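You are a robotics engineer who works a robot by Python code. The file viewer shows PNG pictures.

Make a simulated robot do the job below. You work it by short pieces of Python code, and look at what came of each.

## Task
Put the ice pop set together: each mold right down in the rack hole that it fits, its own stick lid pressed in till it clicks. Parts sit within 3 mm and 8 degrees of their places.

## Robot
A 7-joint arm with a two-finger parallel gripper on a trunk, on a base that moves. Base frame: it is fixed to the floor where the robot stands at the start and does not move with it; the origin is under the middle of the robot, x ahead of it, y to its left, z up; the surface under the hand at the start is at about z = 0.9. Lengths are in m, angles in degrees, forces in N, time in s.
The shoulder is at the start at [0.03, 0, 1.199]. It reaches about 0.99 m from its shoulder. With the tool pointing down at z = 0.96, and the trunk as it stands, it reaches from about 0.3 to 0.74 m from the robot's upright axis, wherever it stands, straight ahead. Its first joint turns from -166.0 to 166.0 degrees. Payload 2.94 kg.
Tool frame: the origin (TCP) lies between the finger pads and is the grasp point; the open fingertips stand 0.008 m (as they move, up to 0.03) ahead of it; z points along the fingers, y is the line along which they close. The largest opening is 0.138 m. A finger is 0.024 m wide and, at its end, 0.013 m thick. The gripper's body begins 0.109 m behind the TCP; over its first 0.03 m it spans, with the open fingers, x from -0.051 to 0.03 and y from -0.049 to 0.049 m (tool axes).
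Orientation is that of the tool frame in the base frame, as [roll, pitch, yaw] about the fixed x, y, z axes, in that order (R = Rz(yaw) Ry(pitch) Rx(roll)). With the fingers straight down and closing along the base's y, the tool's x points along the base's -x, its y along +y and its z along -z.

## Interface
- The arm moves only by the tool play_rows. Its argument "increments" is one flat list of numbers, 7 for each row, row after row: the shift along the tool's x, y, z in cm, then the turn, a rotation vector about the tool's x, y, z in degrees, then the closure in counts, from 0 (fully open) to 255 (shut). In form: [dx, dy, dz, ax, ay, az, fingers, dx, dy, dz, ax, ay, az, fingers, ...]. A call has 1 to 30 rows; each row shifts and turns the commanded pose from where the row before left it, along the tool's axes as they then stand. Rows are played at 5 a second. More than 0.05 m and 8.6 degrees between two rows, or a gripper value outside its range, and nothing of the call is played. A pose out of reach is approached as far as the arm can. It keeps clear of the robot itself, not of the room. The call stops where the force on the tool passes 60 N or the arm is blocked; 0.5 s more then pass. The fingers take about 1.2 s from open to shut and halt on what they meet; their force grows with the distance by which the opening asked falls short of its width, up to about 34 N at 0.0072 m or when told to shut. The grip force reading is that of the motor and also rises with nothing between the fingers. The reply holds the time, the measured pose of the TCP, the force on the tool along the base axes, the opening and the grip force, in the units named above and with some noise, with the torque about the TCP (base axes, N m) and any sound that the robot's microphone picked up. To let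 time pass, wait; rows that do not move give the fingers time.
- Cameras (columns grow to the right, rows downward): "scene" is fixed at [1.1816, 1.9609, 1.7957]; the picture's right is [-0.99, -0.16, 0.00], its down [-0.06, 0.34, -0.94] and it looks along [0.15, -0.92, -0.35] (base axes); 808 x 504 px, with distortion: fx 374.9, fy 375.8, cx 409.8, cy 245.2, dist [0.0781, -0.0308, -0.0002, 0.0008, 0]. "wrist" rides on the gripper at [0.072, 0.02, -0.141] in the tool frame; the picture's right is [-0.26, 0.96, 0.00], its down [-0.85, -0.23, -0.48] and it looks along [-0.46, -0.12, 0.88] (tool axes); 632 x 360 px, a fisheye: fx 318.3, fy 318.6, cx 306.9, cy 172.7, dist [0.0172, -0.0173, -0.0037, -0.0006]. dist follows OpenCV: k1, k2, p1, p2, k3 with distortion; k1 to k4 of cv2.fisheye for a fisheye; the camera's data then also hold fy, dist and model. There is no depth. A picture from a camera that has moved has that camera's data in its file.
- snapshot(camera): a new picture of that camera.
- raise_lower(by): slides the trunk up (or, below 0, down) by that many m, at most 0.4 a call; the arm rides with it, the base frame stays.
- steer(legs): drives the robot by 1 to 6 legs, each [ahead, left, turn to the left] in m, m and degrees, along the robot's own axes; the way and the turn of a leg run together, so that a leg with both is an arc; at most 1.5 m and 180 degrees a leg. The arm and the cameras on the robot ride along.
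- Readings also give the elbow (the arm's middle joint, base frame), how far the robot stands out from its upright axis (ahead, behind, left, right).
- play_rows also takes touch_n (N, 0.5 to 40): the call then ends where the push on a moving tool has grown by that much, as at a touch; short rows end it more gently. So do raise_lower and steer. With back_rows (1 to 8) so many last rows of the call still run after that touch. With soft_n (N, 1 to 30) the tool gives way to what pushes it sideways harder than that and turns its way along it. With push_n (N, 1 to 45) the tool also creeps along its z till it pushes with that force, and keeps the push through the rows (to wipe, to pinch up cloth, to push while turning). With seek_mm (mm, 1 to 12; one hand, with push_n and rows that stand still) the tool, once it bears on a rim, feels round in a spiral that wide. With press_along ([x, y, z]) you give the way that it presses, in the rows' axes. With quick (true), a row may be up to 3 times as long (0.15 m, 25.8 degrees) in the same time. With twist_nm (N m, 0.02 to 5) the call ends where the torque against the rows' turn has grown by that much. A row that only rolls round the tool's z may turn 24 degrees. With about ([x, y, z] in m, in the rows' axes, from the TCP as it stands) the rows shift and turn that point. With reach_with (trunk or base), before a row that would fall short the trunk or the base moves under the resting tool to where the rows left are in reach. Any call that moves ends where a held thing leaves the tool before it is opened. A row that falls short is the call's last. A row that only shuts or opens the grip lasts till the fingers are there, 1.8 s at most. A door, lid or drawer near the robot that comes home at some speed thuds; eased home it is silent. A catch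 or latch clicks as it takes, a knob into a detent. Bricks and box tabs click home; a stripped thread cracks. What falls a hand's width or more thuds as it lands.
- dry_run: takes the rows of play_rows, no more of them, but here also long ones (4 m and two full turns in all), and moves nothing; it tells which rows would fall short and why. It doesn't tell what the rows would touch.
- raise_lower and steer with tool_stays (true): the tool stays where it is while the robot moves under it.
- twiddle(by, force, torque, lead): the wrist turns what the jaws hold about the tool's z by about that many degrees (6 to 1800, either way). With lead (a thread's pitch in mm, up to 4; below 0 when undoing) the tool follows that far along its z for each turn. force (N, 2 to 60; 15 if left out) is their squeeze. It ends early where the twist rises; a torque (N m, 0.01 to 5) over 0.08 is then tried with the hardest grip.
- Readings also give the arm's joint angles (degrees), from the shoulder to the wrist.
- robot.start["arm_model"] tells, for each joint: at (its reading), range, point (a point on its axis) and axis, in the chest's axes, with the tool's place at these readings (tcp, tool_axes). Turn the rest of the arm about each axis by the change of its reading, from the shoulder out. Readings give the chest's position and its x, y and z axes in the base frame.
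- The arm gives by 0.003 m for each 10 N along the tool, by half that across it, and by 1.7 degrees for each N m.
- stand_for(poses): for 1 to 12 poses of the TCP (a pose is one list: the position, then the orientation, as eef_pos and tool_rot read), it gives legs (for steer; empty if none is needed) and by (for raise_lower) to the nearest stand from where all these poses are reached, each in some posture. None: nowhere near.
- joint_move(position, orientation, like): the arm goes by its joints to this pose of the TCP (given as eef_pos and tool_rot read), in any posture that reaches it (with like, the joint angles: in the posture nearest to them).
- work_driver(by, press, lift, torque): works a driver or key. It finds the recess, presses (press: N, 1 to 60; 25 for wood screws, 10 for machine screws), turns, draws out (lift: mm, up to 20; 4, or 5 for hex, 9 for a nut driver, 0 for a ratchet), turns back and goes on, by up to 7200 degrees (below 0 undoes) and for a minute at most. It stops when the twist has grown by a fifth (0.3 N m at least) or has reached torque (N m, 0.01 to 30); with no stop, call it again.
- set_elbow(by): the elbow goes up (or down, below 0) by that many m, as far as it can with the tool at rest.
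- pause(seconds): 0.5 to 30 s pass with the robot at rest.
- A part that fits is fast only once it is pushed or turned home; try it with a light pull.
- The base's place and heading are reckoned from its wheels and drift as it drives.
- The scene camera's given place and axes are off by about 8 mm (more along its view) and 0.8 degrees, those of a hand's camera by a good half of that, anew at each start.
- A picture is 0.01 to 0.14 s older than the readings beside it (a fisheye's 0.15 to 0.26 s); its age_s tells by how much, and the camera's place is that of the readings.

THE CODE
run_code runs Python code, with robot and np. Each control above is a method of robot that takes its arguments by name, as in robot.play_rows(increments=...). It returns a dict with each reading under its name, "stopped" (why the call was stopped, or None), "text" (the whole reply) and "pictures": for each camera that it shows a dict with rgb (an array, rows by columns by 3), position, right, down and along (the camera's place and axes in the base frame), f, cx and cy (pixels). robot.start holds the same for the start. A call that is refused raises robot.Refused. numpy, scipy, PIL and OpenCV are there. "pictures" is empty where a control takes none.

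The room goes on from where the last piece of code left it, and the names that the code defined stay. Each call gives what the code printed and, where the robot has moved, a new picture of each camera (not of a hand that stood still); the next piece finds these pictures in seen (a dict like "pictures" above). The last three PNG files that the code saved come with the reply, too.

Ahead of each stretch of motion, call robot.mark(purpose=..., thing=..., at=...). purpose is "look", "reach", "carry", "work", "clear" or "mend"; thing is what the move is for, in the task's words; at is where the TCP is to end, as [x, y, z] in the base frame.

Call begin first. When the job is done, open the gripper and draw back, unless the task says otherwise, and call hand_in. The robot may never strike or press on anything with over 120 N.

Request:
begin()

```text
The code runs in /workdir/runs/start0.
clock: 0.0
eef_pos: [0.3408, 0.266, 1.2605]
tool_rot: [179.9, -0.1, -180.0]
contact_force: [-0.2, 0.1, -0.4]
wrist_torque: [0.02, -0.01, 0.02]
finger_gap: 0.1377
finger_force: 0.1
joint angles: [-10.9, 4.4, 31.6, 95.8, -2.3, 80.4, 42.8]
elbow: [0.0822, 0.0276, 1.5571]
trunk travel left (down, up): [-0.42, 0.034]
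robot x, y, heading: [-0.0011, -0.0024, 0.0]
stands out: [0.392, 0.283, 0.359, 0.283]
chest position: [-0.0003, -0.0002, 1.1995]
chest axes: [[1.0, 0.0, 0.0], [0.0, 1.0, 0.0], [0.0, 0.0, 1.0]]
at 0 s; pictures: scene, wrist
```

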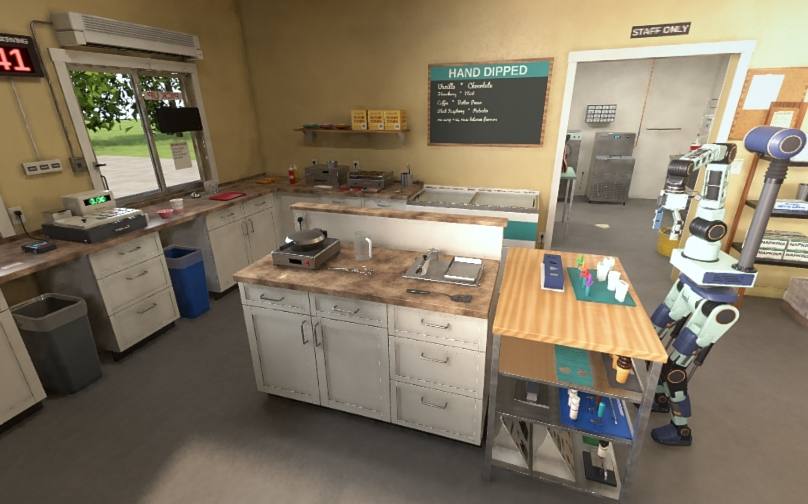

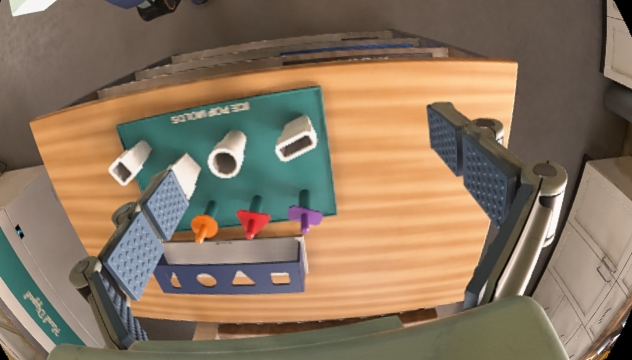

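```python
from PIL import Image
import cv2
print(robot.start.keys())
for k,v in robot.start.items():
    if k not in('pictures',): print(k, v)
P=robot.start['pictures']
for c in P:
    print(c,{k:v for k,v in P[c].items() if k!='rgb'})
def up(img,box,s,name):
    im=Image.fromarray(img).crop(box); im=im.resize((im.width*s,im.height*s),Image.BICUBIC); im.save(name)
up(P['scene']['rgb'],(500,220,680,340),7,'a.png')
up(P['wrist']['rgb'],(90,70,360,310),4,'b.png')
```

```text
dict_keys(['stopped', 'text', 'clock', 'eef_pos', 'tool_rot', 'contact_force', 'wrist_torque', 'finger_gap', 'finger_force', 'joint angles', 'elbow', 'trunk travel left (down, up)', 'robot x, y, heading', 'stands out', 'chest position', 'chest axes', 'pictures', 'arm_model'])
stopped None
text clock: 0.0
eef_pos: [0.3408, 0.266, 1.2605]
tool_rot: [179.9, -0.1, -180.0]
contact_force: [-0.2, 0.1, -0.4]
wrist_torque: [0.02, -0.01, 0.02]
finger_gap: 0.1377
finger_force: 0.1
joint angles: [-10.9, 4.4, 31.6, 95.8, -2.3, 80.4, 42.8]
elbow: [0.0822, 0.0276, 1.5571]
trunk travel left (down, up): [-0.42, 0.034]
robot x, y, heading: [-0.0011, -0.0024, 0.0]
stands out: [0.392, 0.283, 0.359, 0.283]
chest position: [-0.0003, -0.0002, 1.1995]
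chest axes: [[1.0, 0.0, 0.0], [0.0, 1.0, 0.0], [0.0, 0.0, 1.0]]
clock 0.0
eef_pos [0.3408, 0.266, 1.2605]
tool_rot [179.9, -0.1, -180.0]
contact_force [-0.2, 0.1, -0.4]
wrist_torque [0.02, -0.01, 0.02]
finger_gap 0.1377
finger_force 0.1
joint angles [-10.9, 4.4, 31.6, 95.8, -2.3, 80.4, 42.8]
elbow [0.0822, 0.0276, 1.5571]
trunk travel left (down, up) [-0.42, 0.034]
robot x, y, heading [-0.0011, -0.0024, 0.0]
stands out [0.392, 0.283, 0.359, 0.283]
chest position [-0.0003, -0.0002, 1.1995]
chest axes [[1.0, 0.0, 0.0], [0.0, 1.0, 0.0], [0.0, 0.0, 1.0]]
arm_model {'at': [-10.91, 4.44, 31.59, 95.83, -2.33, 80.38, 42.83], 'range': [[-164.0, 164.0], [-84.0, 118.0], [-147.0, 147.0], [2.0, 147.0], [-164.0, 164.0], [-115.0, 115.0], [-172.0, 172.0]], 'point': [[0.03, 0.0, -0.14], [0.03, 0.0, 0.0], [0.0382, 0.0016, 0.1077], [0.0825, 0.0284, 0.3567], [0.1686, 0.1063, 0.3717], [0.3408, 0.2657, 0.332], [0.3408, 0.2658, 0.262]], 'axis': [[0.0, 0.0, -1.0], [-0.1892, 0.9819, 0.0], [0.0759, 0.0146, 0.997], [-0.674, 0.7377, 0.0405], [0.7233, 0.67, -0.1667], [-0.6795, 0.7337, 0.0003], [0.0001, 0.0006, -1.0]], 'slides': [False, False, False, False, False, False, False], 'tcp': [0.3408, 0.2659, 0.06], 'tool_axes': [[-1.0, 0.0004, -0.0001], [0.0004, 1.0, 0.0006], [0.0001, 0.0006, -1.0]]}
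scene {'position': array([1.1816, 1.9609, 1.7957]), 'right': array([-0.9866, -0.163 ,  0.    ]), 'down': array([-0.0569,  0.3445, -0.9371]), 'along': array([ 0.1528, -0.9245, -0.3492]), 'f': 374.9, 'cx': 409.8, 'cy': 245.2, 'fy': 375.8, 'dist': array([ 0.0781, -0.0308, -0.0002,  0.0008,  0.    ]), 'model': 'radial', 'age_s': 0.068}
wrist {'position': array([0.2689, 0.2866, 1.4029]), 'right': array([ 0.2629,  0.9649, -0.0014]), 'down': array([ 0.8491, -0.2306,  0.4752]), 'along': array([ 0.4581, -0.126 , -0.8799]), 'f': 318.3, 'cx': 306.9, 'cy': 172.7, 'fy': 318.6, 'dist': array([ 0.0172, -0.0173, -0.0037, -0.0006]), 'model': 'fisheye', 'age_s': 0.229}
at 0 s; pictures: a.png, b.png
```

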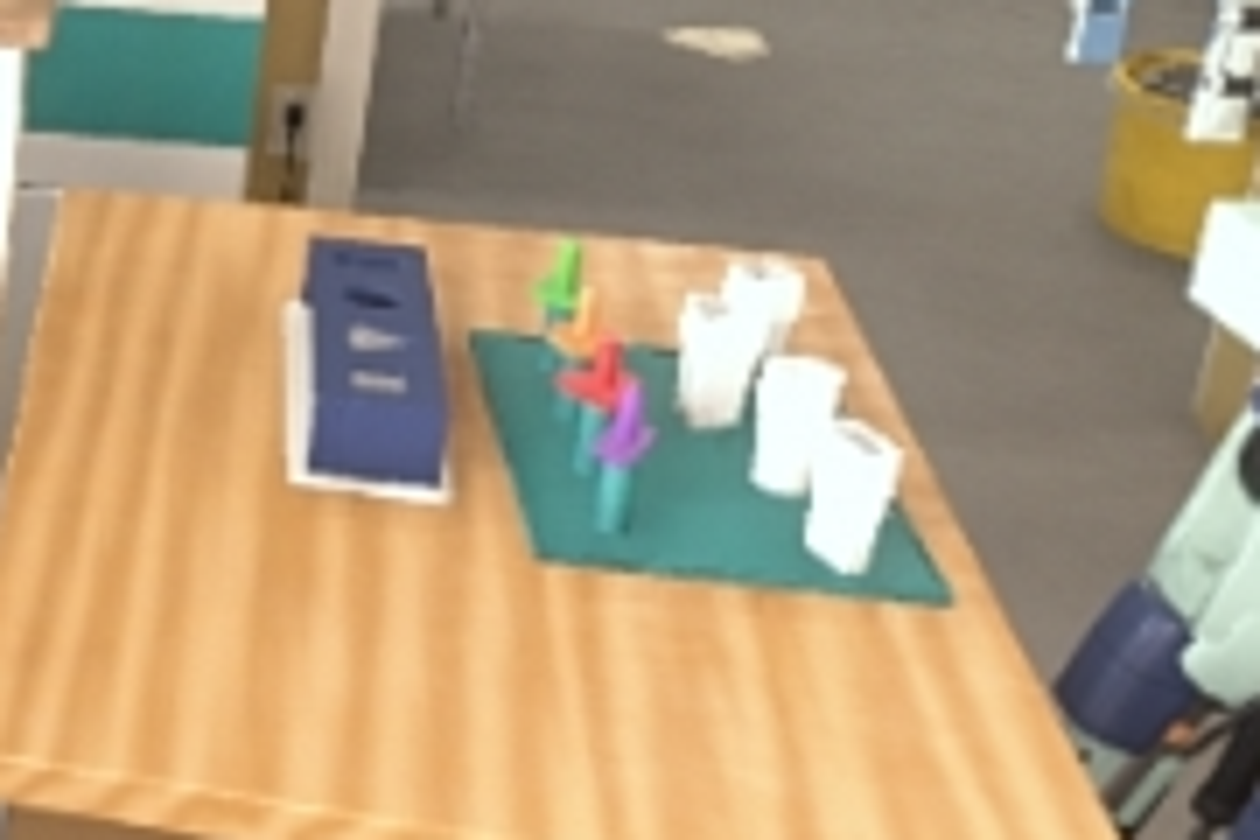

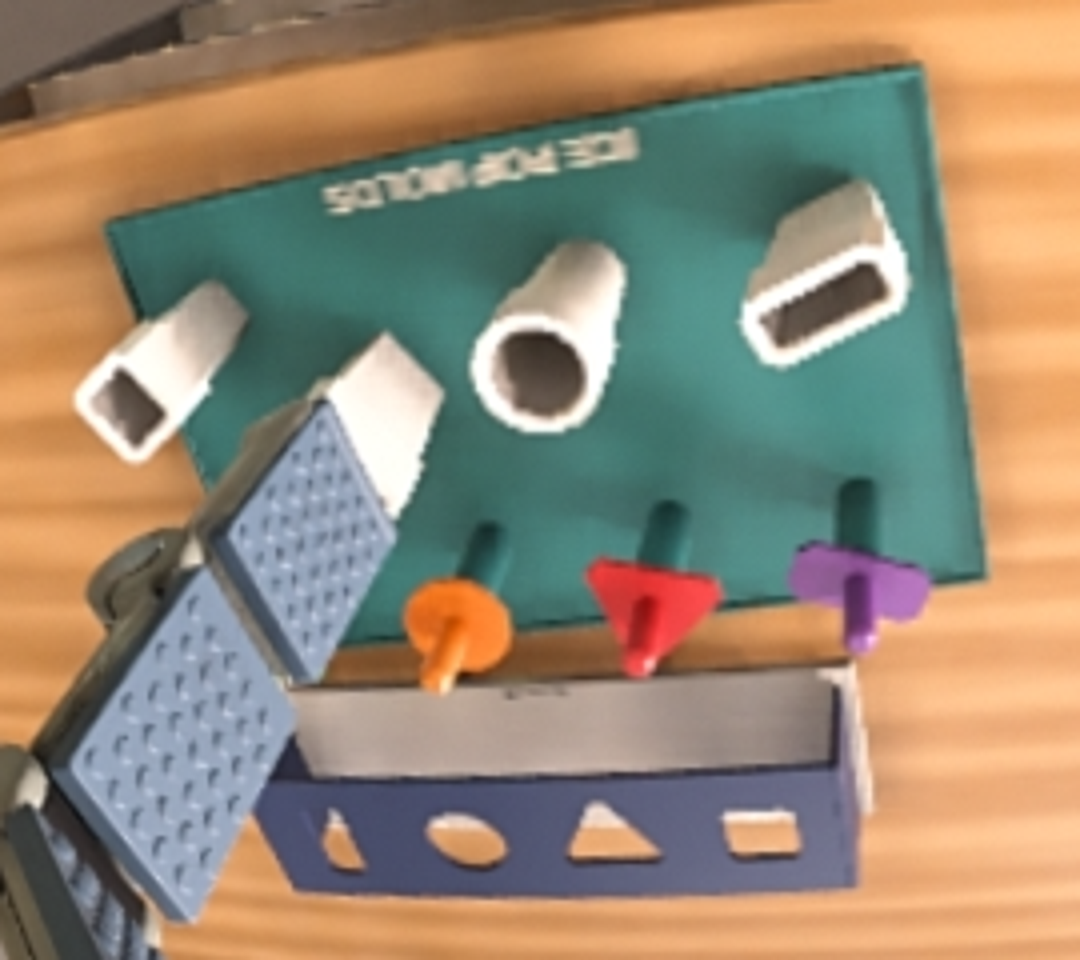

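```python
from scipy.spatial.transform import Rotation as Rot
from scipy.optimize import least_squares
def KD(c):
    return np.array([[c['f'],0,c['cx']],[0,c['fy'],c['cy']],[0,0,1.]]),np.array(c['dist'],float)
def RM(c):
    M=np.array([c['right'],c['down'],c['along']],float).T
    u,s,vt=np.linalg.svd(M); return u@vt
def ray(c,uv):
    K,D=KD(c); p=np.array(uv,float).reshape(-1,1,2)
    n=(cv2.fisheye.undistortPoints(p,K,D) if c['model']=='fisheye' else cv2.undistortPoints(p,K,D)).reshape(-1,2)
    d=np.c_[n,np.ones(len(n))]@RM(c).T
    return d/np.linalg.norm(d,axis=1,keepdims=True)
def proj(c,X):
    X=np.array(X,float).reshape(-1,3); q=(X-c['position'])@RM(c); K,D=KD(c)
    if c['model']=='fisheye':
        r=np.hypot(q[:,0],q[:,1]); th=np.arctan2(r,q[:,2]); td=th*(1+D[0]*th**2+D[1]*th**4+D[2]*th**6+D[3]*th**8)
        s=td/np.maximum(r,1e-12); return np.c_[K[0,0]*q[:,0]*s+K[0,2],K[1,1]*q[:,1]*s+K[1,2]]
    return cv2.projectPoints(q.reshape(-1,1,3),np.zeros(3),np.zeros(3),K,D)[0].reshape(-1,2)
def onz(c,uv,z):
    d=ray(c,uv); t=(z-c['position'][2])/d[:,2]; return c['position']+d*t[:,None]
def tri(*a):
    A=np.zeros((3,3));b=np.zeros(3);L=[]
    for c,uv in a:
        d=ray(c,uv)[0];M=np.eye(3)-np.outer(d,d);A+=M;b+=M@c['position'];L.append((M,c['position']))
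    x=np.linalg.solve(A,b); return x,[round(float(np.linalg.norm(M@(x-p))),4) for M,p in L]
np.set_printoptions(precision=4,suppress=True,linewidth=150)
S0=P['scene'];W0=P['wrist']
s=lambda x,y:(500+(x+.5)/7-.5,220+(y+.5)/7-.5)
w=lambda x,y:(90+(x+.5)/4-.5,70+(y+.5)/4-.5)
for n,a,b in [('mat near left',s(953,603),w(920,65)),('mat far left',s(537,557),w(985,577)),
  ('purple top',s(630,385),w(862,640)),('red top',s(608,340),w(639,665)),('orange top',s(587,293),w(435,682)),
  ('rect mold',s(865,440),w(825,302)),('round mold',s(805,368),w(537,372)),('sq mold',s(763,272),w(125,408)),
  ('sq hole',s(378,380),w(762,835)),('tri hole',s(372,338),w(610,840)),('round hole',s(372,298),w(467,840)),('rect hole',s(367,262),w(340,840)),
  ('purple base',s(612,525),w(856,492))]:
    print(n,*tri((S0,a),(W0,b)))
print(onz(W0,[w(920,65),w(985,577),w(107,222)],0.9))
print(onz(S0,[s(953,603),s(537,557),s(470,332)],0.9))
print(onz(W0,[(517,62),(30,122)],0.9))
print(onz(S0,[(667,357),(493,328),(508,248),(617,257)],0.9))
```

```text
mat near left [0.3973 0.2666 0.9165] [0.0191, 0.0191]
mat far left [0.6465 0.237  0.9061] [0.0163, 0.0163]
purple top [0.59   0.1897 1.0141] [0.0203, 0.0203]
red top [0.5818 0.0959 1.0082] [0.0181, 0.0181]
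orange top [ 0.5727 -0.      1.0047] [0.018, 0.018]
rect mold [0.4496 0.2156 1.0021] [0.0186, 0.0186]
round mold [0.4501 0.1032 1.0005] [0.0207, 0.0207]
sq mold [ 0.419  -0.0895  0.9933] [0.0227, 0.0227]
sq hole [0.7337 0.0977 0.9661] [0.0164, 0.0164]
tri hole [0.7232 0.0162 0.9638] [0.0172, 0.0172]
round hole [ 0.7092 -0.064   0.9634] [0.0176, 0.0176]
rect hole [ 0.699  -0.1439  0.9618] [0.018, 0.018]
purple base [0.5843 0.188  0.9088] [0.0195, 0.0195]
[[ 0.384   0.2756  0.9   ]
 [ 0.6333  0.2451  0.9   ]
 [ 0.3386 -0.1048  0.9   ]]
[[ 0.3956  0.2176  0.9   ]
 [ 0.6489  0.1997  0.9   ]
 [ 0.6082 -0.2004  0.9   ]]
[[ 0.4119  0.6379  0.9   ]
 [ 0.2468 -0.344   0.9   ]]
[[ 0.4318  0.6103  0.9   ]
 [ 1.0573  0.5303  0.9   ]
 [ 0.9185 -0.4646  0.9   ]
 [ 0.2748 -0.4133  0.9   ]]
at 0 s; pictures: none, as the robot has not moved
```

```python
rs=[robot.snapshot(camera='wrist') for i in range(6)]
print(rs[0].keys()); print(rs[0]['text'])
for r in rs:
    c=r['pictures']['wrist']; print(r.get('clock'),r.get('eef_pos'),r.get('tool_rot'),c['position'],c['right'],c['along'],c['age_s'])
avg=np.mean([r['pictures']['wrist']['rgb'].astype(float) for r in rs],0)
print(np.std([r['pictures']['wrist']['rgb'].astype(float) for r in rs],0).mean())
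up(avg.astype(np.uint8),(0,0,632,360),2,'a.png')
up(avg.astype(np.uint8),(150,180,340,300),7,'b.png')
up(S0['rgb'],(560,100,808,504),3,'c.png')
```

```text
dict_keys(['stopped', 'text', 'taken', 'pictures'])
taken
None None None [0.2689 0.2866 1.4029] [ 0.2629  0.9649 -0.0014] [ 0.4581 -0.126  -0.8799] 0.229
None None None [0.2689 0.2866 1.4029] [ 0.2629  0.9649 -0.0014] [ 0.4581 -0.126  -0.8799] 0.229
None None None [0.2689 0.2866 1.4029] [ 0.2629  0.9649 -0.0014] [ 0.4581 -0.126  -0.8799] 0.229
None None None [0.2689 0.2866 1.4029] [ 0.2629  0.9649 -0.0014] [ 0.4581 -0.126  -0.8799] 0.229
None None None [0.2689 0.2866 1.4029] [ 0.2629  0.9649 -0.0014] [ 0.4581 -0.126  -0.8799] 0.229
None None None [0.2689 0.2866 1.4029] [ 0.2629  0.9649 -0.0014] [ 0.4581 -0.126  -0.8799] 0.229
6.394132203240144
at 0 s; pictures: a.png, b.png, c.png
```

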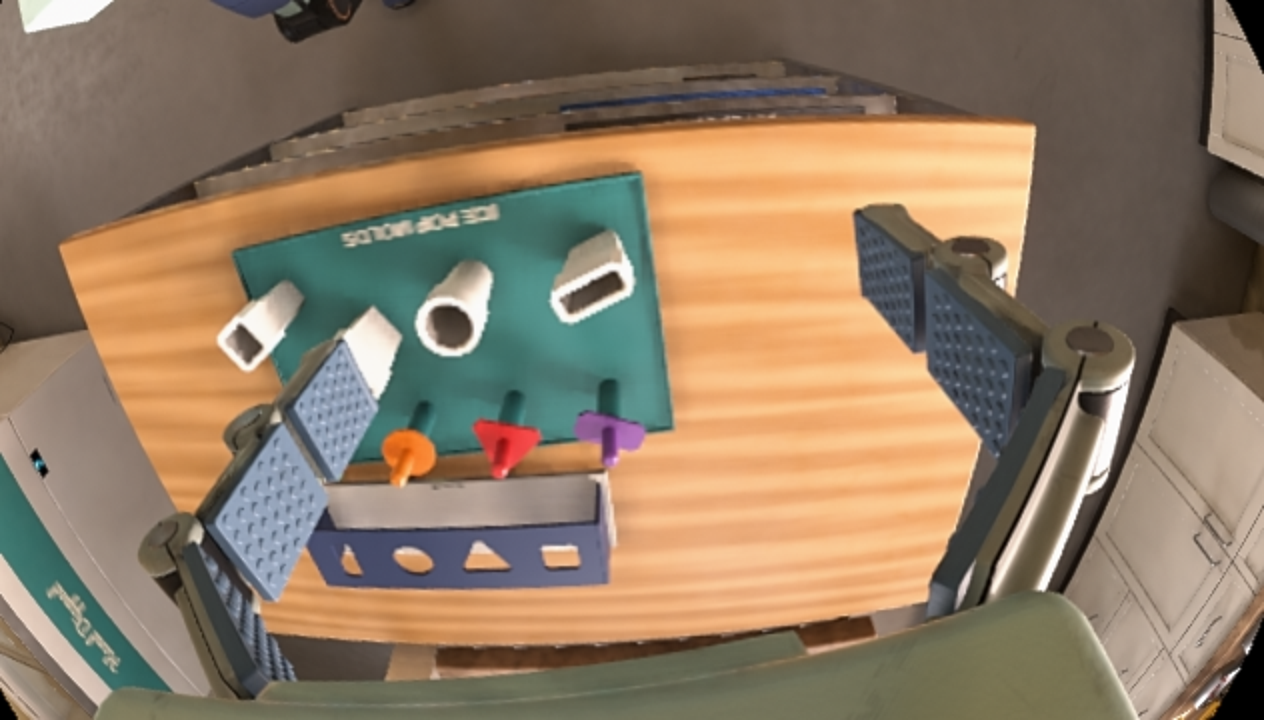

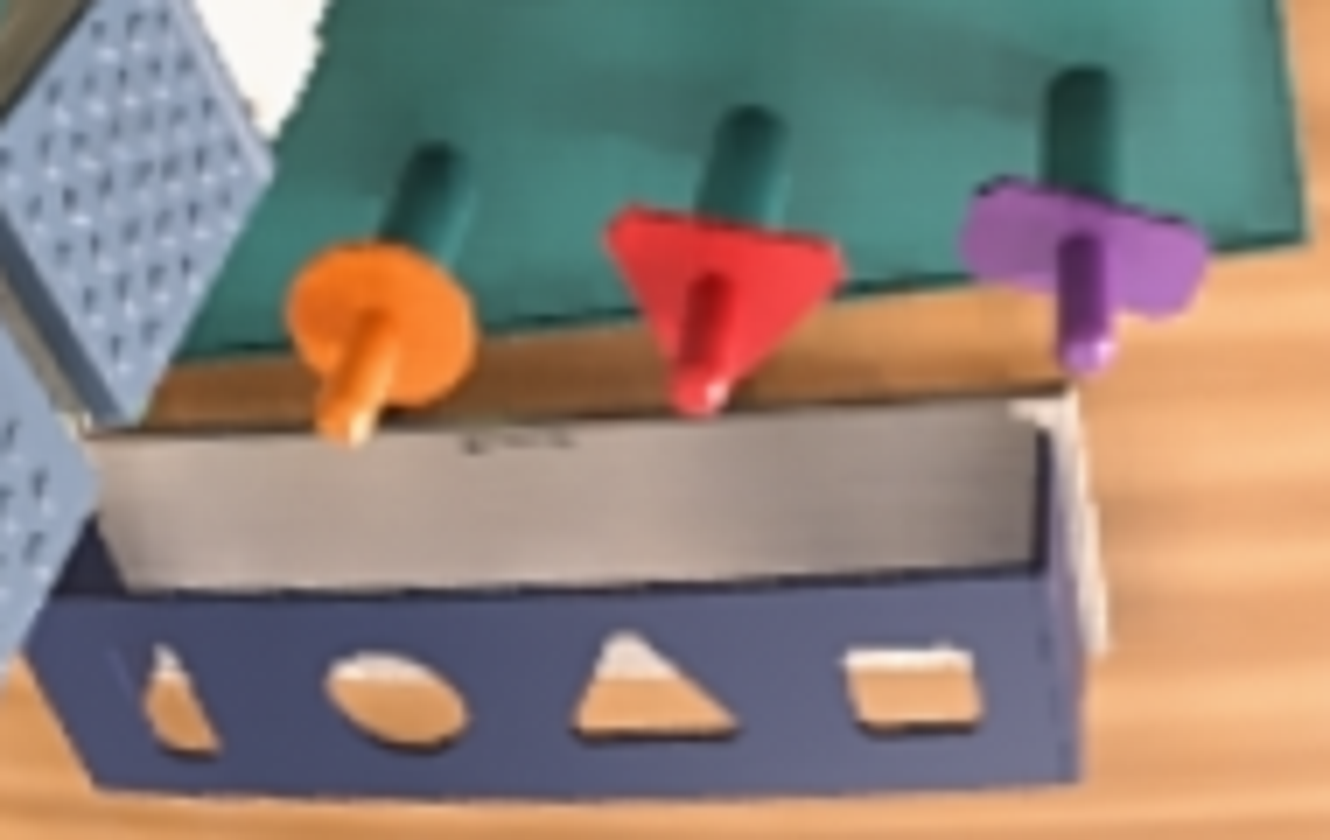

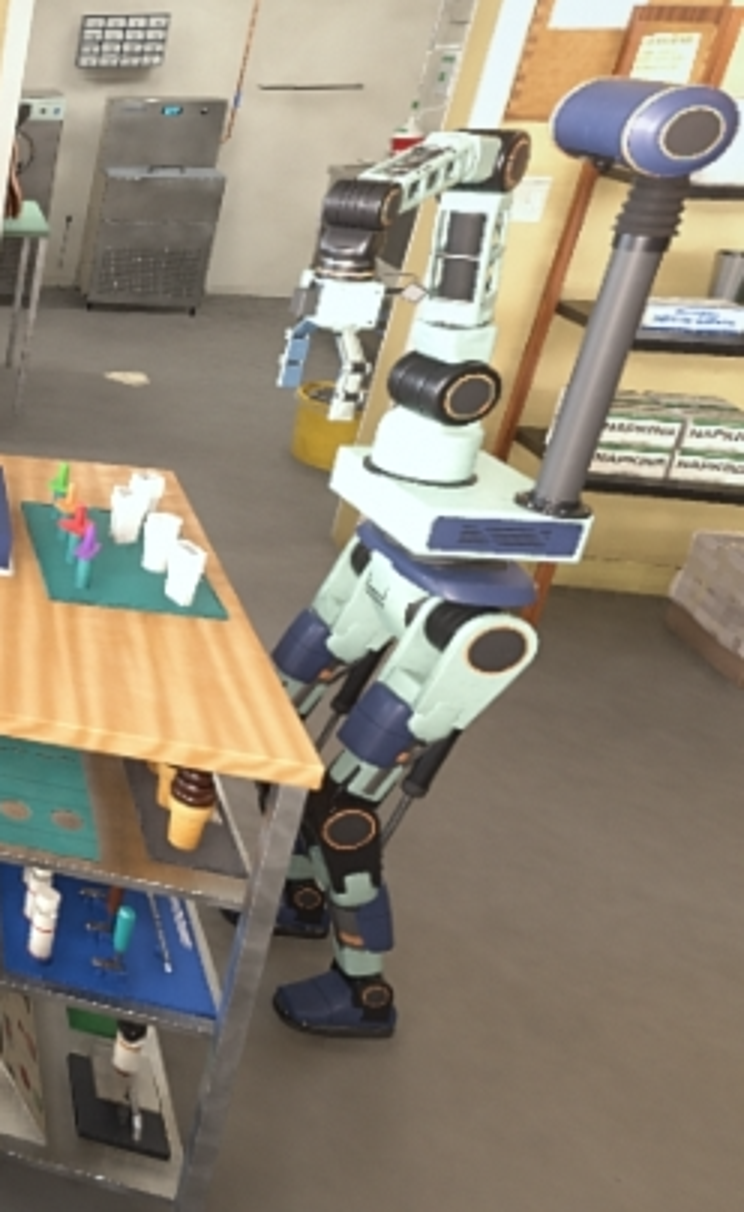

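```python
W0=dict(W0); W0['rgb']=avg.astype(np.float32)
def ortho(c,x0,x1,y0,y1,z,res,grid=0.05):
    # rows: x from x1 (top) to x0 ; cols: y from y1 (left) to y0
    xs=np.arange(x1,x0,-res); ys=np.arange(y1,y0,-res)
    X,Y=np.meshgrid(xs,ys,indexing='ij'); uv=proj(c,np.c_[X.ravel(),Y.ravel(),np.full(X.size,z)]).astype(np.float32)
    im=cv2.remap(np.asarray(c['rgb'],np.float32),uv[:,0].reshape(X.shape),uv[:,1].reshape(X.shape),cv2.INTER_CUBIC)
    im=np.ascontiguousarray(np.clip(im,0,255).astype(np.uint8))
    if grid:
        for x in np.arange(np.ceil(x0/grid)*grid,x1,grid):
            r=int(round((x1-x)/res)); cv2.putText(im,'%.2f'%x,(2,r),0,0.4,(0,0,0))
            for y in np.arange(np.ceil(y0/grid)*grid,y1,grid):
                cc=int(round((y1-y)/res)); cv2.drawMarker(im,(cc,r),(0,0,0),0,5)
        for y in np.arange(np.ceil(y0/grid)*grid,y1,grid):
            cv2.putText(im,'%.2f'%y,(int(round((y1-y)/res))-15,12),0,0.4,(0,0,0))
    return im
Image.fromarray(ortho(W0,0.33,0.82,-0.25,0.32,0.99,0.0005)).save('a.png')
Image.fromarray(ortho(W0,0.5,0.82,-0.25,0.32,0.96,0.0005)).save('b.png')
```

```text
at 0 s; pictures: a.png, b.png
```

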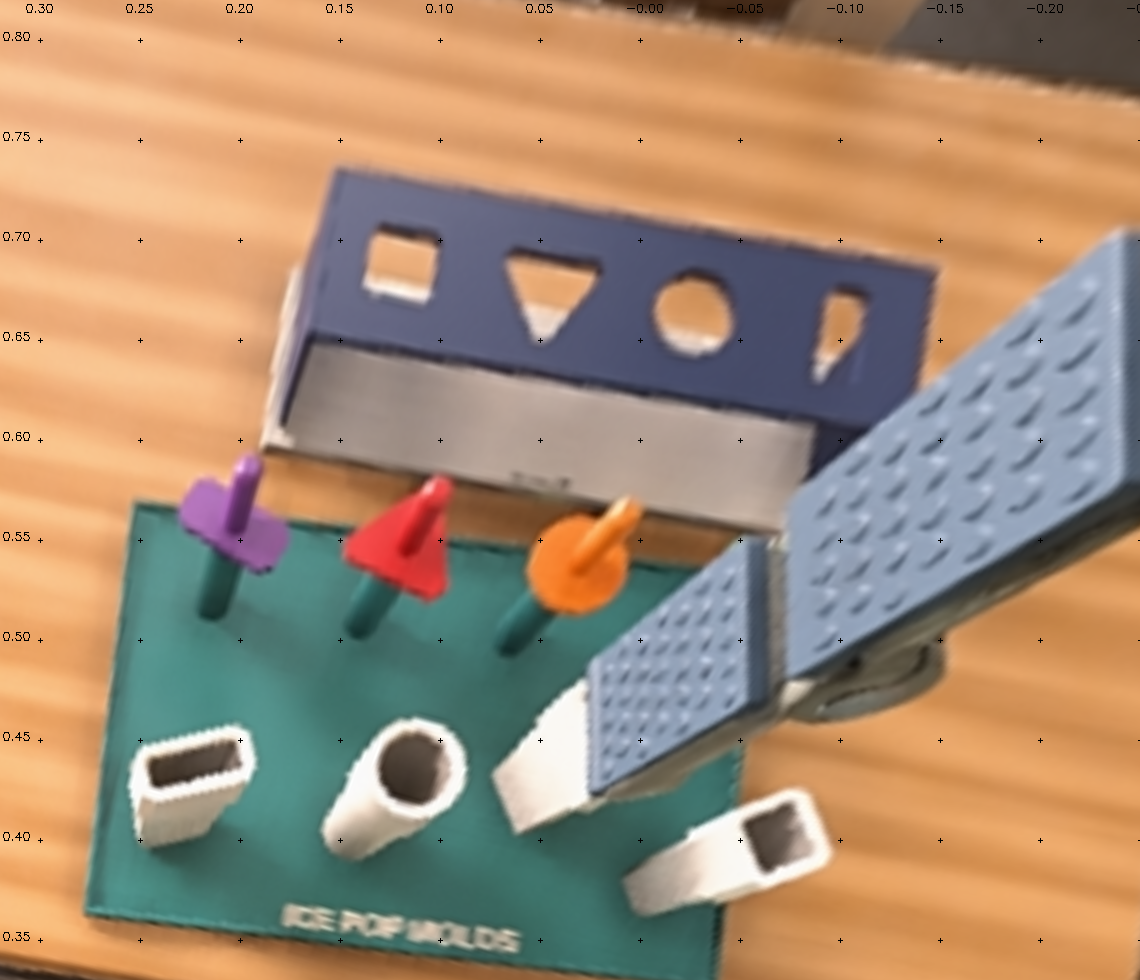

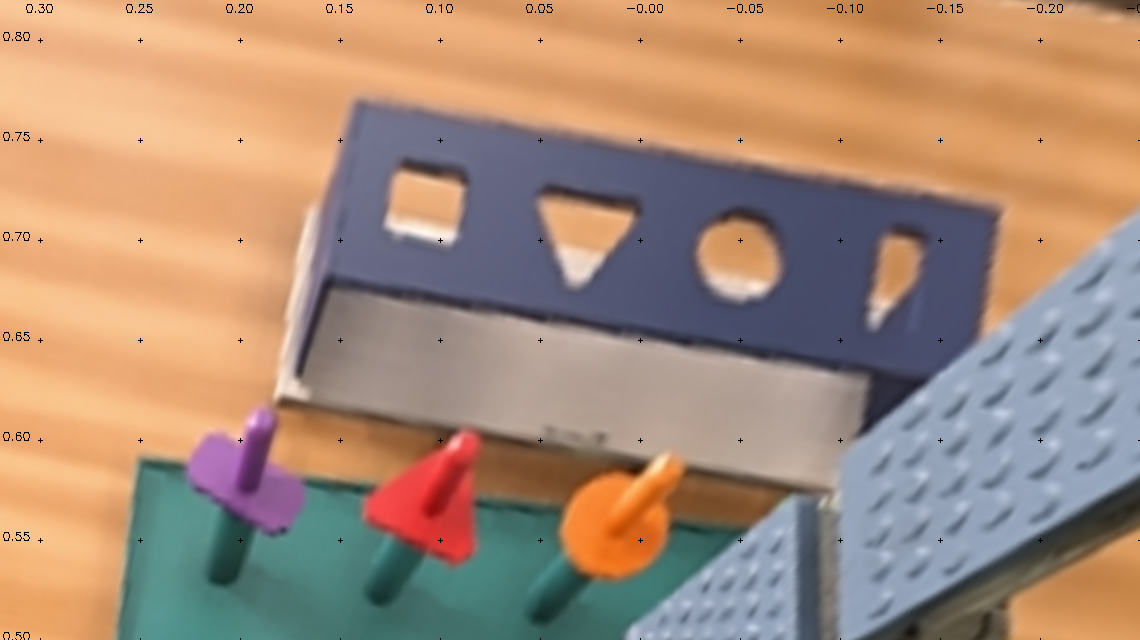

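```python
from scipy.spatial.transform import Slerp
from scipy.interpolate import CubicSpline, PchipInterpolator
R0=np.diag([-1.,1,-1])
def Rz(a): return Rot.from_euler('z',a,degrees=True).as_matrix()
def Ry(a): return Rot.from_euler('y',a,degrees=True).as_matrix()
def Rh(psi,tilt=15): return Rz(psi)@Ry(-tilt)@R0
def rpy(R): return Rot.from_matrix(R).as_euler('xyz',degrees=True)
def Rof(r): return Rot.from_euler('xyz',r['tool_rot'],degrees=True).as_matrix()
class St: pass
st=St(); st.p=np.array([0.3408,0.266,1.260]); st.R=R0.copy(); st.g=0; st.last=robot.start
def rows_from(poses,p=None,R=None):
    p=st.p if p is None else p; R=st.R if R is None else R; out=[]
    for q,Q,g in poses:
        out+=list(R.T@(q-p)*100)+list(Rot.from_matrix(R.T@Q).as_rotvec(degrees=True))+[float(g)]
        p,R=q,Q
    return [round(float(v),4) for v in out]
def plan(pts,R1=None,g1=None,v=0.04,wmax=7.5,blend=0.04,rot=(0,1),gr=(0,1),nmin=2):
    """polyline with rounded corners from the commanded pose; eased in and out"""
    R1=st.R if R1 is None else R1; g1=st.g if g1 is None else g1
    pts=[st.p]+[np.array(q,float) for q in pts]; D=[pts[0]]
    for i in range(1,len(pts)-1):
        a,b,c=pts[i-1:i+2]; la,lc=np.linalg.norm(a-b),np.linalg.norm(c-b)
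        bl=blend[i-1] if hasattr(blend,'__len__') else blend
        ra=min(bl,la*(0.5 if i>1 else 0.95)); rc=min(bl,lc*(0.5 if i<len(pts)-2 else 0.95))
        A=b+(a-b)/la*ra; C=b+(c-b)/lc*rc
        D+=[(1-t)**2*A+2*t*(1-t)*b+t*t*C for t in np.linspace(0,1,15)]
    D.append(pts[-1]); D=np.array(D); sl=np.r_[0,np.cumsum(np.linalg.norm(np.diff(D,axis=0),axis=1)+1e-9)]
    rv=Rot.from_matrix(R1@st.R.T).as_rotvec()
    for n in range(nmin,61):
        k=np.arange(n); wv=np.minimum(1,np.minimum(k+0.8,n-k-0.2)/2.5); u=np.cumsum(wv)/wv.sum()
        poses=[]
        for t in u:
            q=np.array([np.interp(t*sl[-1],sl,D[:,j]) for j in range(3)])
            tr=np.clip((t-rot[0])/(rot[1]-rot[0]),0,1); tg=np.clip((t-gr[0])/(gr[1]-gr[0]),0,1)
            poses.append((q,Rot.from_rotvec(rv*tr).as_matrix()@st.R,round(st.g+(g1-st.g)*tg)))
        a=np.array(rows_from(poses)).reshape(-1,7)
        if np.linalg.norm(a[:,:3],axis=1).max()<=v*100 and np.linalg.norm(a[:,3:6],axis=1).max()<=wmax: break
    return poses
LOG=[]
def show(r):
    print('t',r.get('clock'),'stopped:',r['stopped'],'| pos',r['eef_pos'],'rot',r['tool_rot'],'F',r['contact_force'],'T',r['wrist_torque'],'gap',r['finger_gap'],'gf',r['finger_force'])
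    known=('clock','eef_pos','tool_rot','contact_force','wrist_torque','finger_gap','finger_force','elbow','trunk travel','robot x','stands out','chest')
    for l in r['text'].split('\n'):
        if not l.startswith(known): print('   ',l)
    print('    meas-cmd mm',(np.array(r['eef_pos'])-st.p)*1000,'deg',Rot.from_matrix(Rof(r)@st.R.T).as_rotvec(degrees=True),'chest',r['chest position'])
def play(poses,**kw):
    r=robot.play_rows(increments=rows_from(poses),**kw)
    if r['stopped'] or 'push_n' in kw or 'soft_n' in kw:
        st.p=np.array(r['eef_pos']); st.R=Rof(r) if ('soft_n' in kw or not np.allclose(poses[-1][1],st.R)) else st.R; st.g=poses[-1][2]
    else: st.p,st.R,st.g=poses[-1]
    st.last=r; LOG.append(r); show(r); return r
V={}
def view(name,n=8):
    cs=[robot.snapshot(camera='wrist')['pictures']['wrist'] for i in range(n)]
    c=dict(cs[-1]); c['rgb']=np.mean([k['rgb'].astype(np.float32) for k in cs],0)
    c['cp']=st.p.copy(); c['cR']=st.R.copy(); c['mp']=np.array(st.last['eef_pos']); c['mR']=Rof(st.last); c['gap']=st.last['finger_gap']
    c['allpos']=np.array([k['position'] for k in cs])
    V[name]=c; return c
def sv(c,name,box=None,s=2):
    im=np.clip(c['rgb'] if isinstance(c,dict) else c,0,255).astype(np.uint8); up(im,box or (0,0,im.shape[1],im.shape[0]),s,name)
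W0.update(cp=st.p.copy(),cR=R0.copy(),mp=np.array(robot.start['eef_pos']),mR=Rof(robot.start),gap=0.1377); V['v0']=W0
Rg=Rh(-75); grip=np.array([0.44,0.222,0.98]); hov=grip-Rg[:,2]*0.15
ps=plan([hov],Rg,110); print(hov,len(ps))
print(robot.dry_run(increments=rows_from(ps))['text'])
for q,psi in [([0.715,0.10,1.0],-10),([0.715,0.10,1.13],-10),([0.70,0.02,1.13],20),([0.675,-0.135,1.13],-10)]:
    print(robot.dry_run(increments=rows_from([(np.array(q),Rh(psi),0)]))['text'])
```

```text
[0.43   0.2595 1.1249] 13
every row is in reach
every row is in reach
every row is in reach
every row is in reach
every row is in reach
at 0 s; pictures: scene, wrist
```

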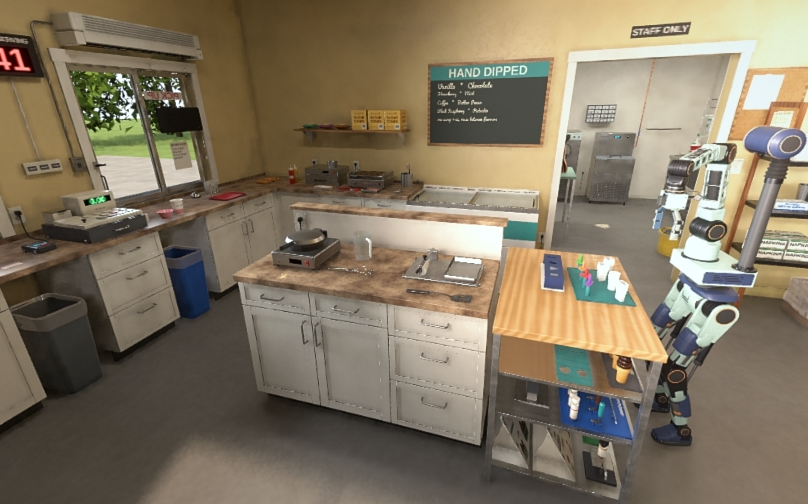

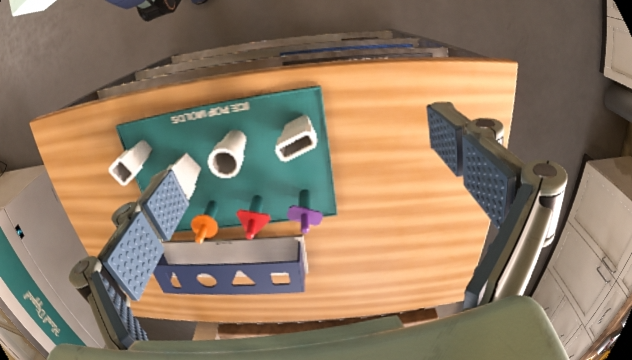

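```python
robot.mark(purpose='reach',thing='oblong mold',at=[0.44,0.225,0.997])
r=play(plan([hov],Rg,100))
c=view('v1'); print(c['allpos']); sv(c,'a.png')
Image.fromarray(ortho(c,0.33,0.82,-0.25,0.32,0.99,0.0005)).save('b.png')
```

```text
t 3.3 stopped: None | pos [0.4297, 0.2593, 1.1246] rot [-179.6, 15.1, 105.0] F [-0.2, -0.1, -0.2] T [-0.02, 0.0, -0.04] gap 0.0828 gf 0.2
    joint angles: [-26.2, 24.8, 18.9, 93.1, -22.0, 72.5, 127.4]
    joints allow a turn about the tool's z of: [50.0, -330.0]
    meas-cmd mm [-0.2519 -0.2    -0.2889] deg [-0.1966  0.3472 -0.1039] chest [-0.0002, -0.0001, 1.1995]
[[0.4221 0.3682 1.244 ]
 [0.4221 0.3682 1.244 ]
 [0.4221 0.3682 1.244 ]
 [0.4221 0.3682 1.244 ]
 [0.4221 0.3682 1.244 ]
 [0.4221 0.3682 1.244 ]
 [0.4221 0.3682 1.244 ]
 [0.4221 0.3682 1.244 ]]
at 3 s; pictures: scene, wrist, a.png, b.png
```

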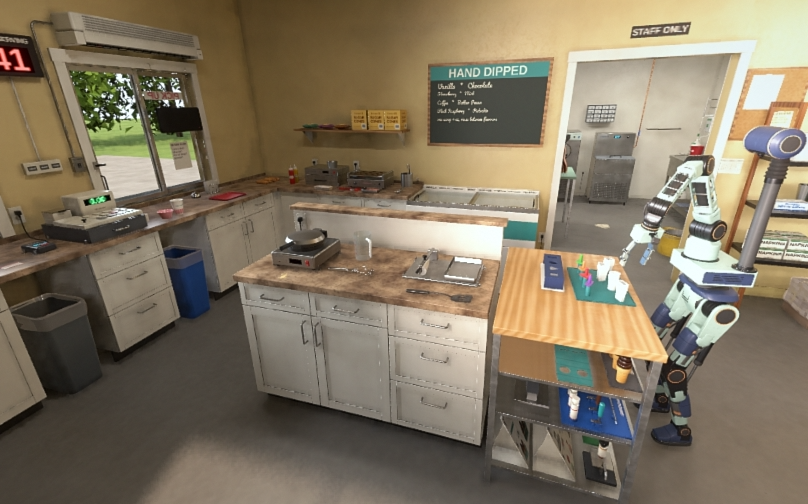

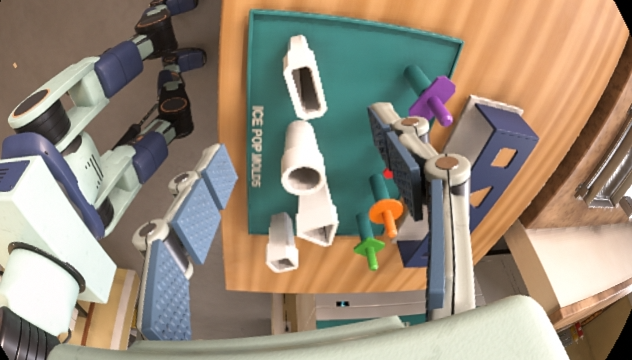

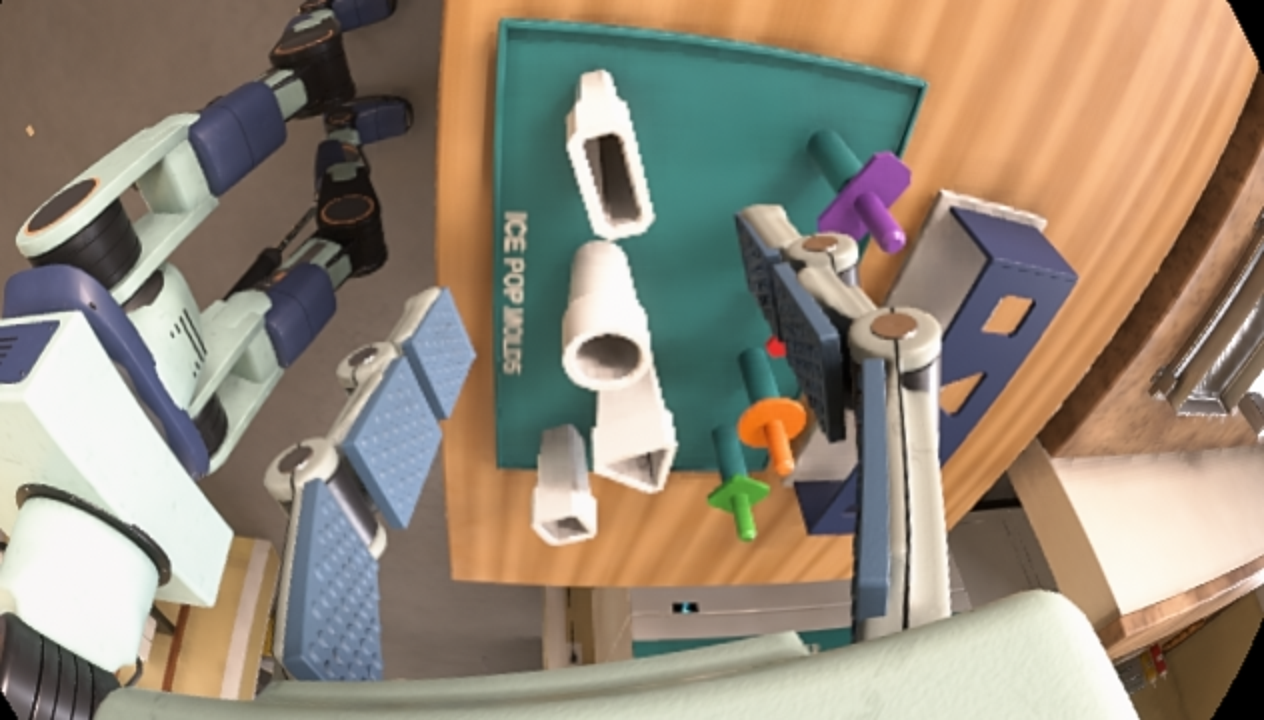

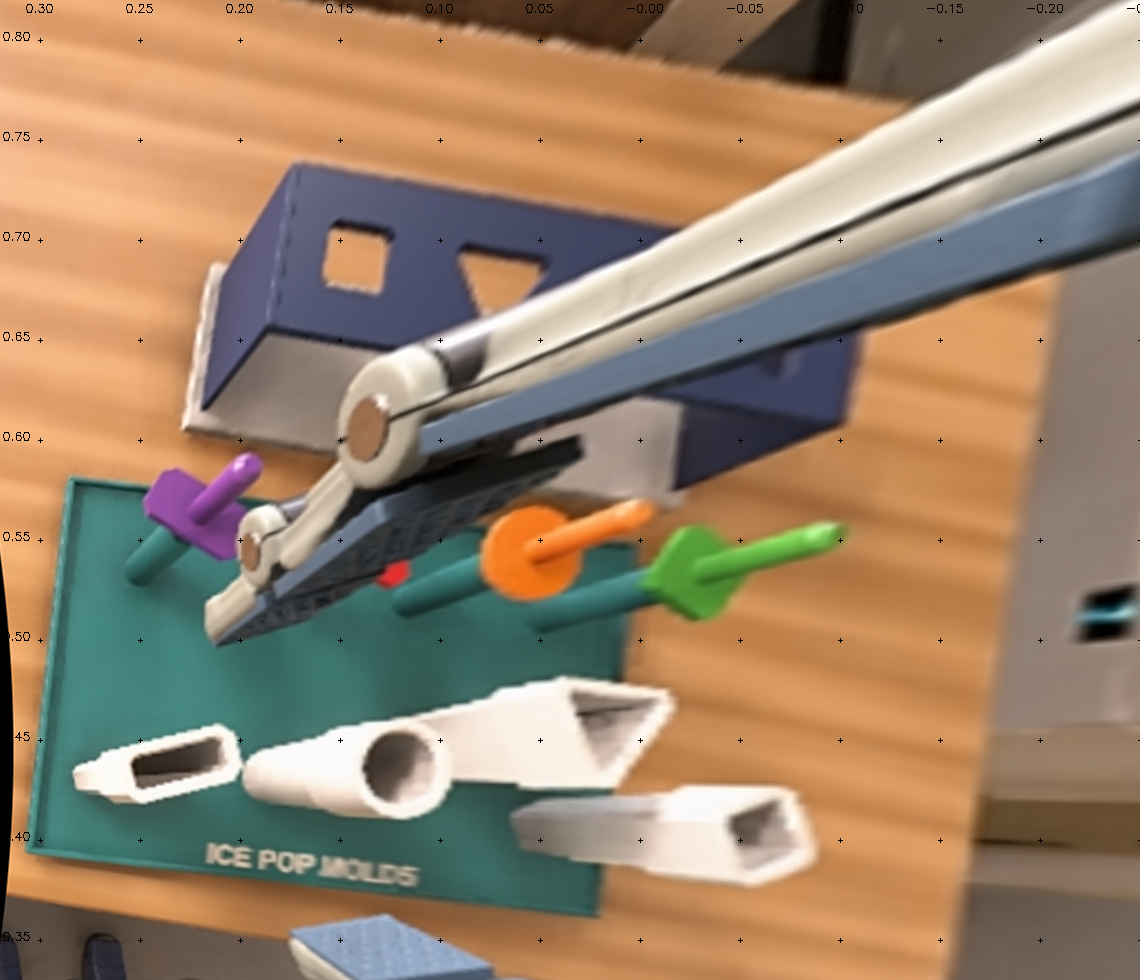

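```python
sv(V['v1'],'a.png',(240,0,400,130),8)
sv(V['v1'],'b.png',(250,150,420,290),8)
sv(V['v1'],'c.png',(395,50,555,220),6)
```

```text
at 3 s; pictures: a.png, b.png, c.png
```

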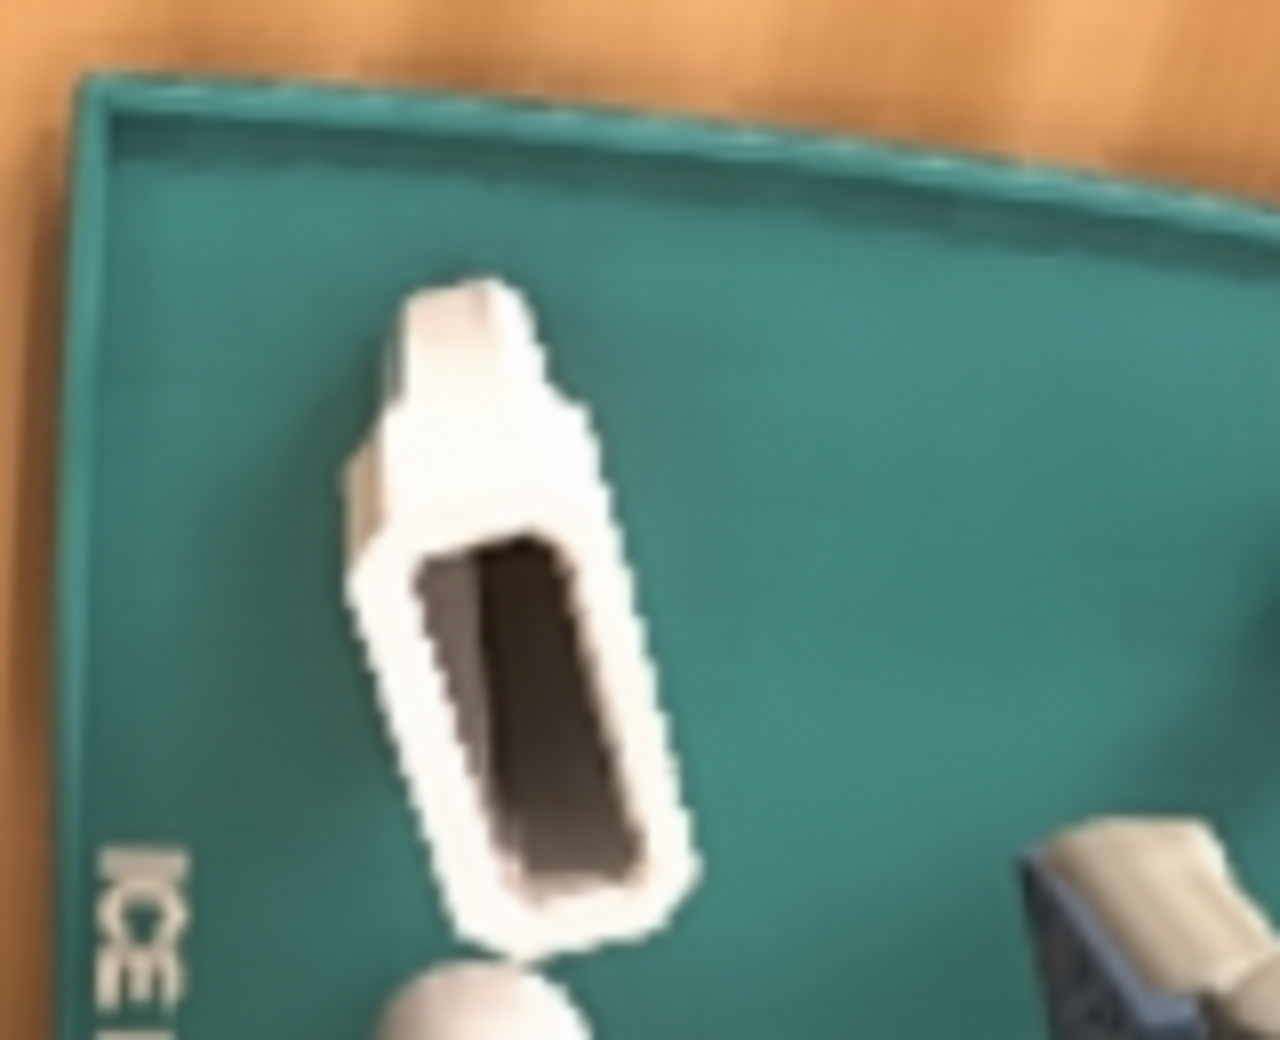

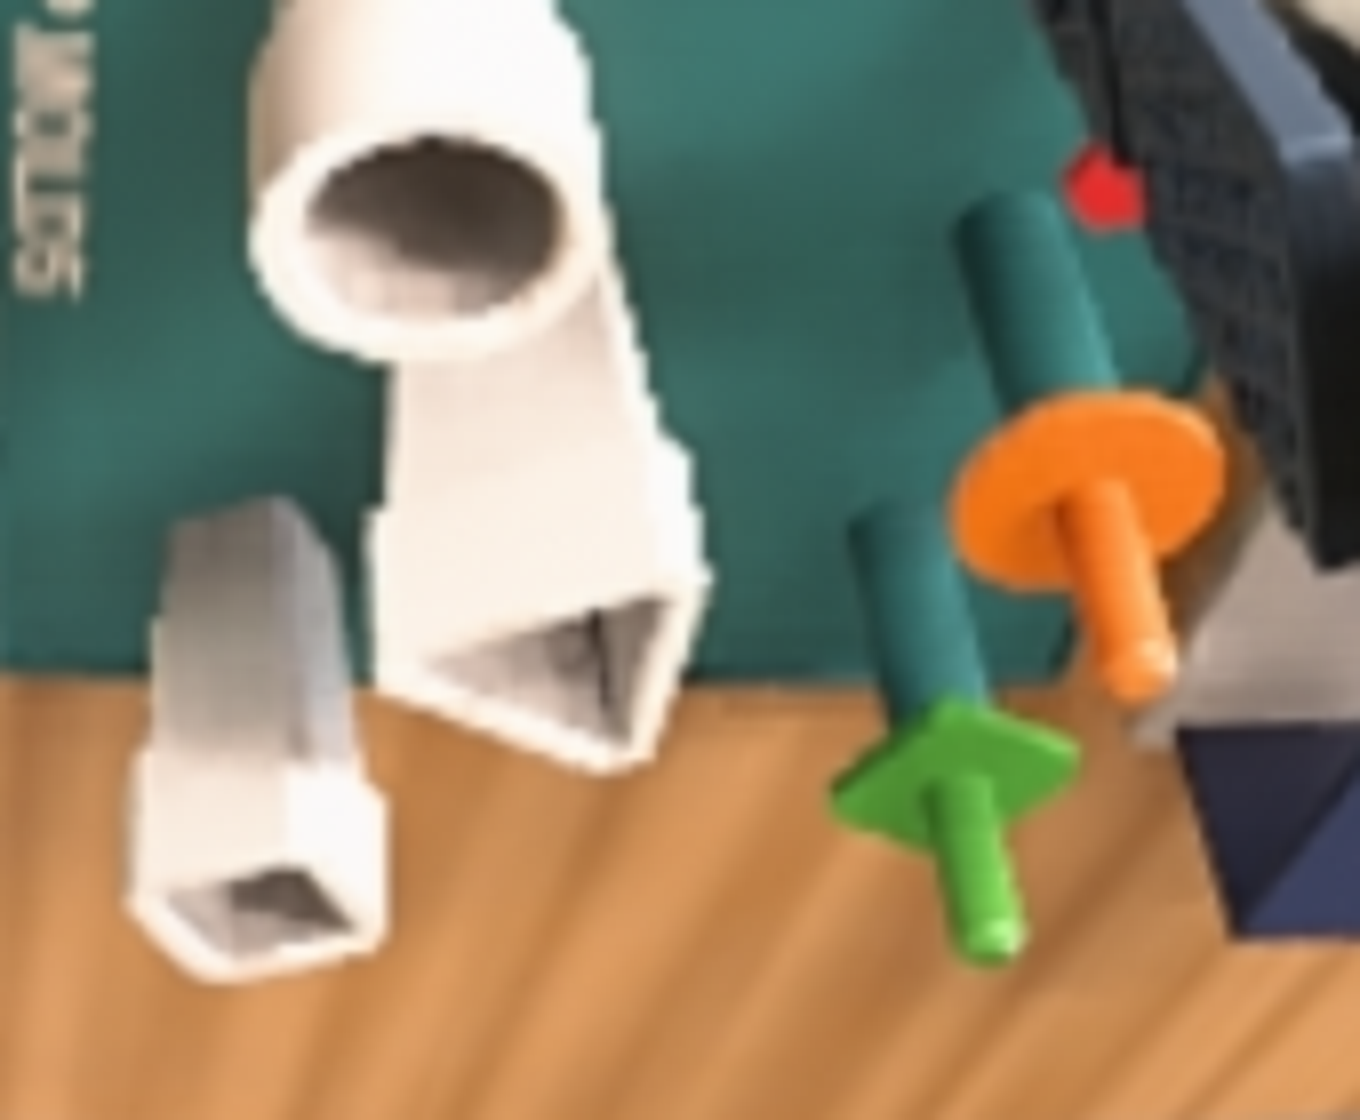

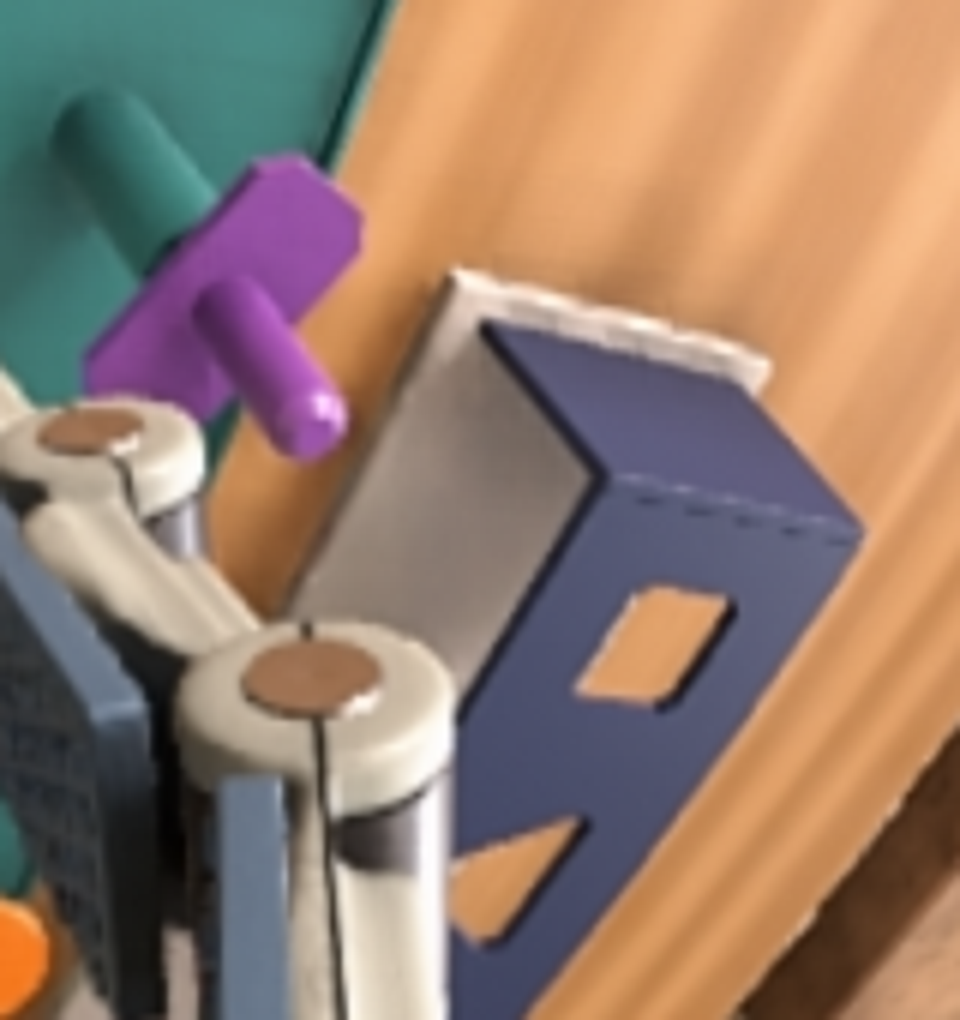

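```python
sv(V['v0'],'a.png',(165,75,335,195),8)
sv(V['v0'],'b.png',(15,100,175,220),8)
sv(V['v0'],'c.png',(180,180,350,305),8)
```

```text
at 3 s; pictures: a.png, b.png, c.png
```

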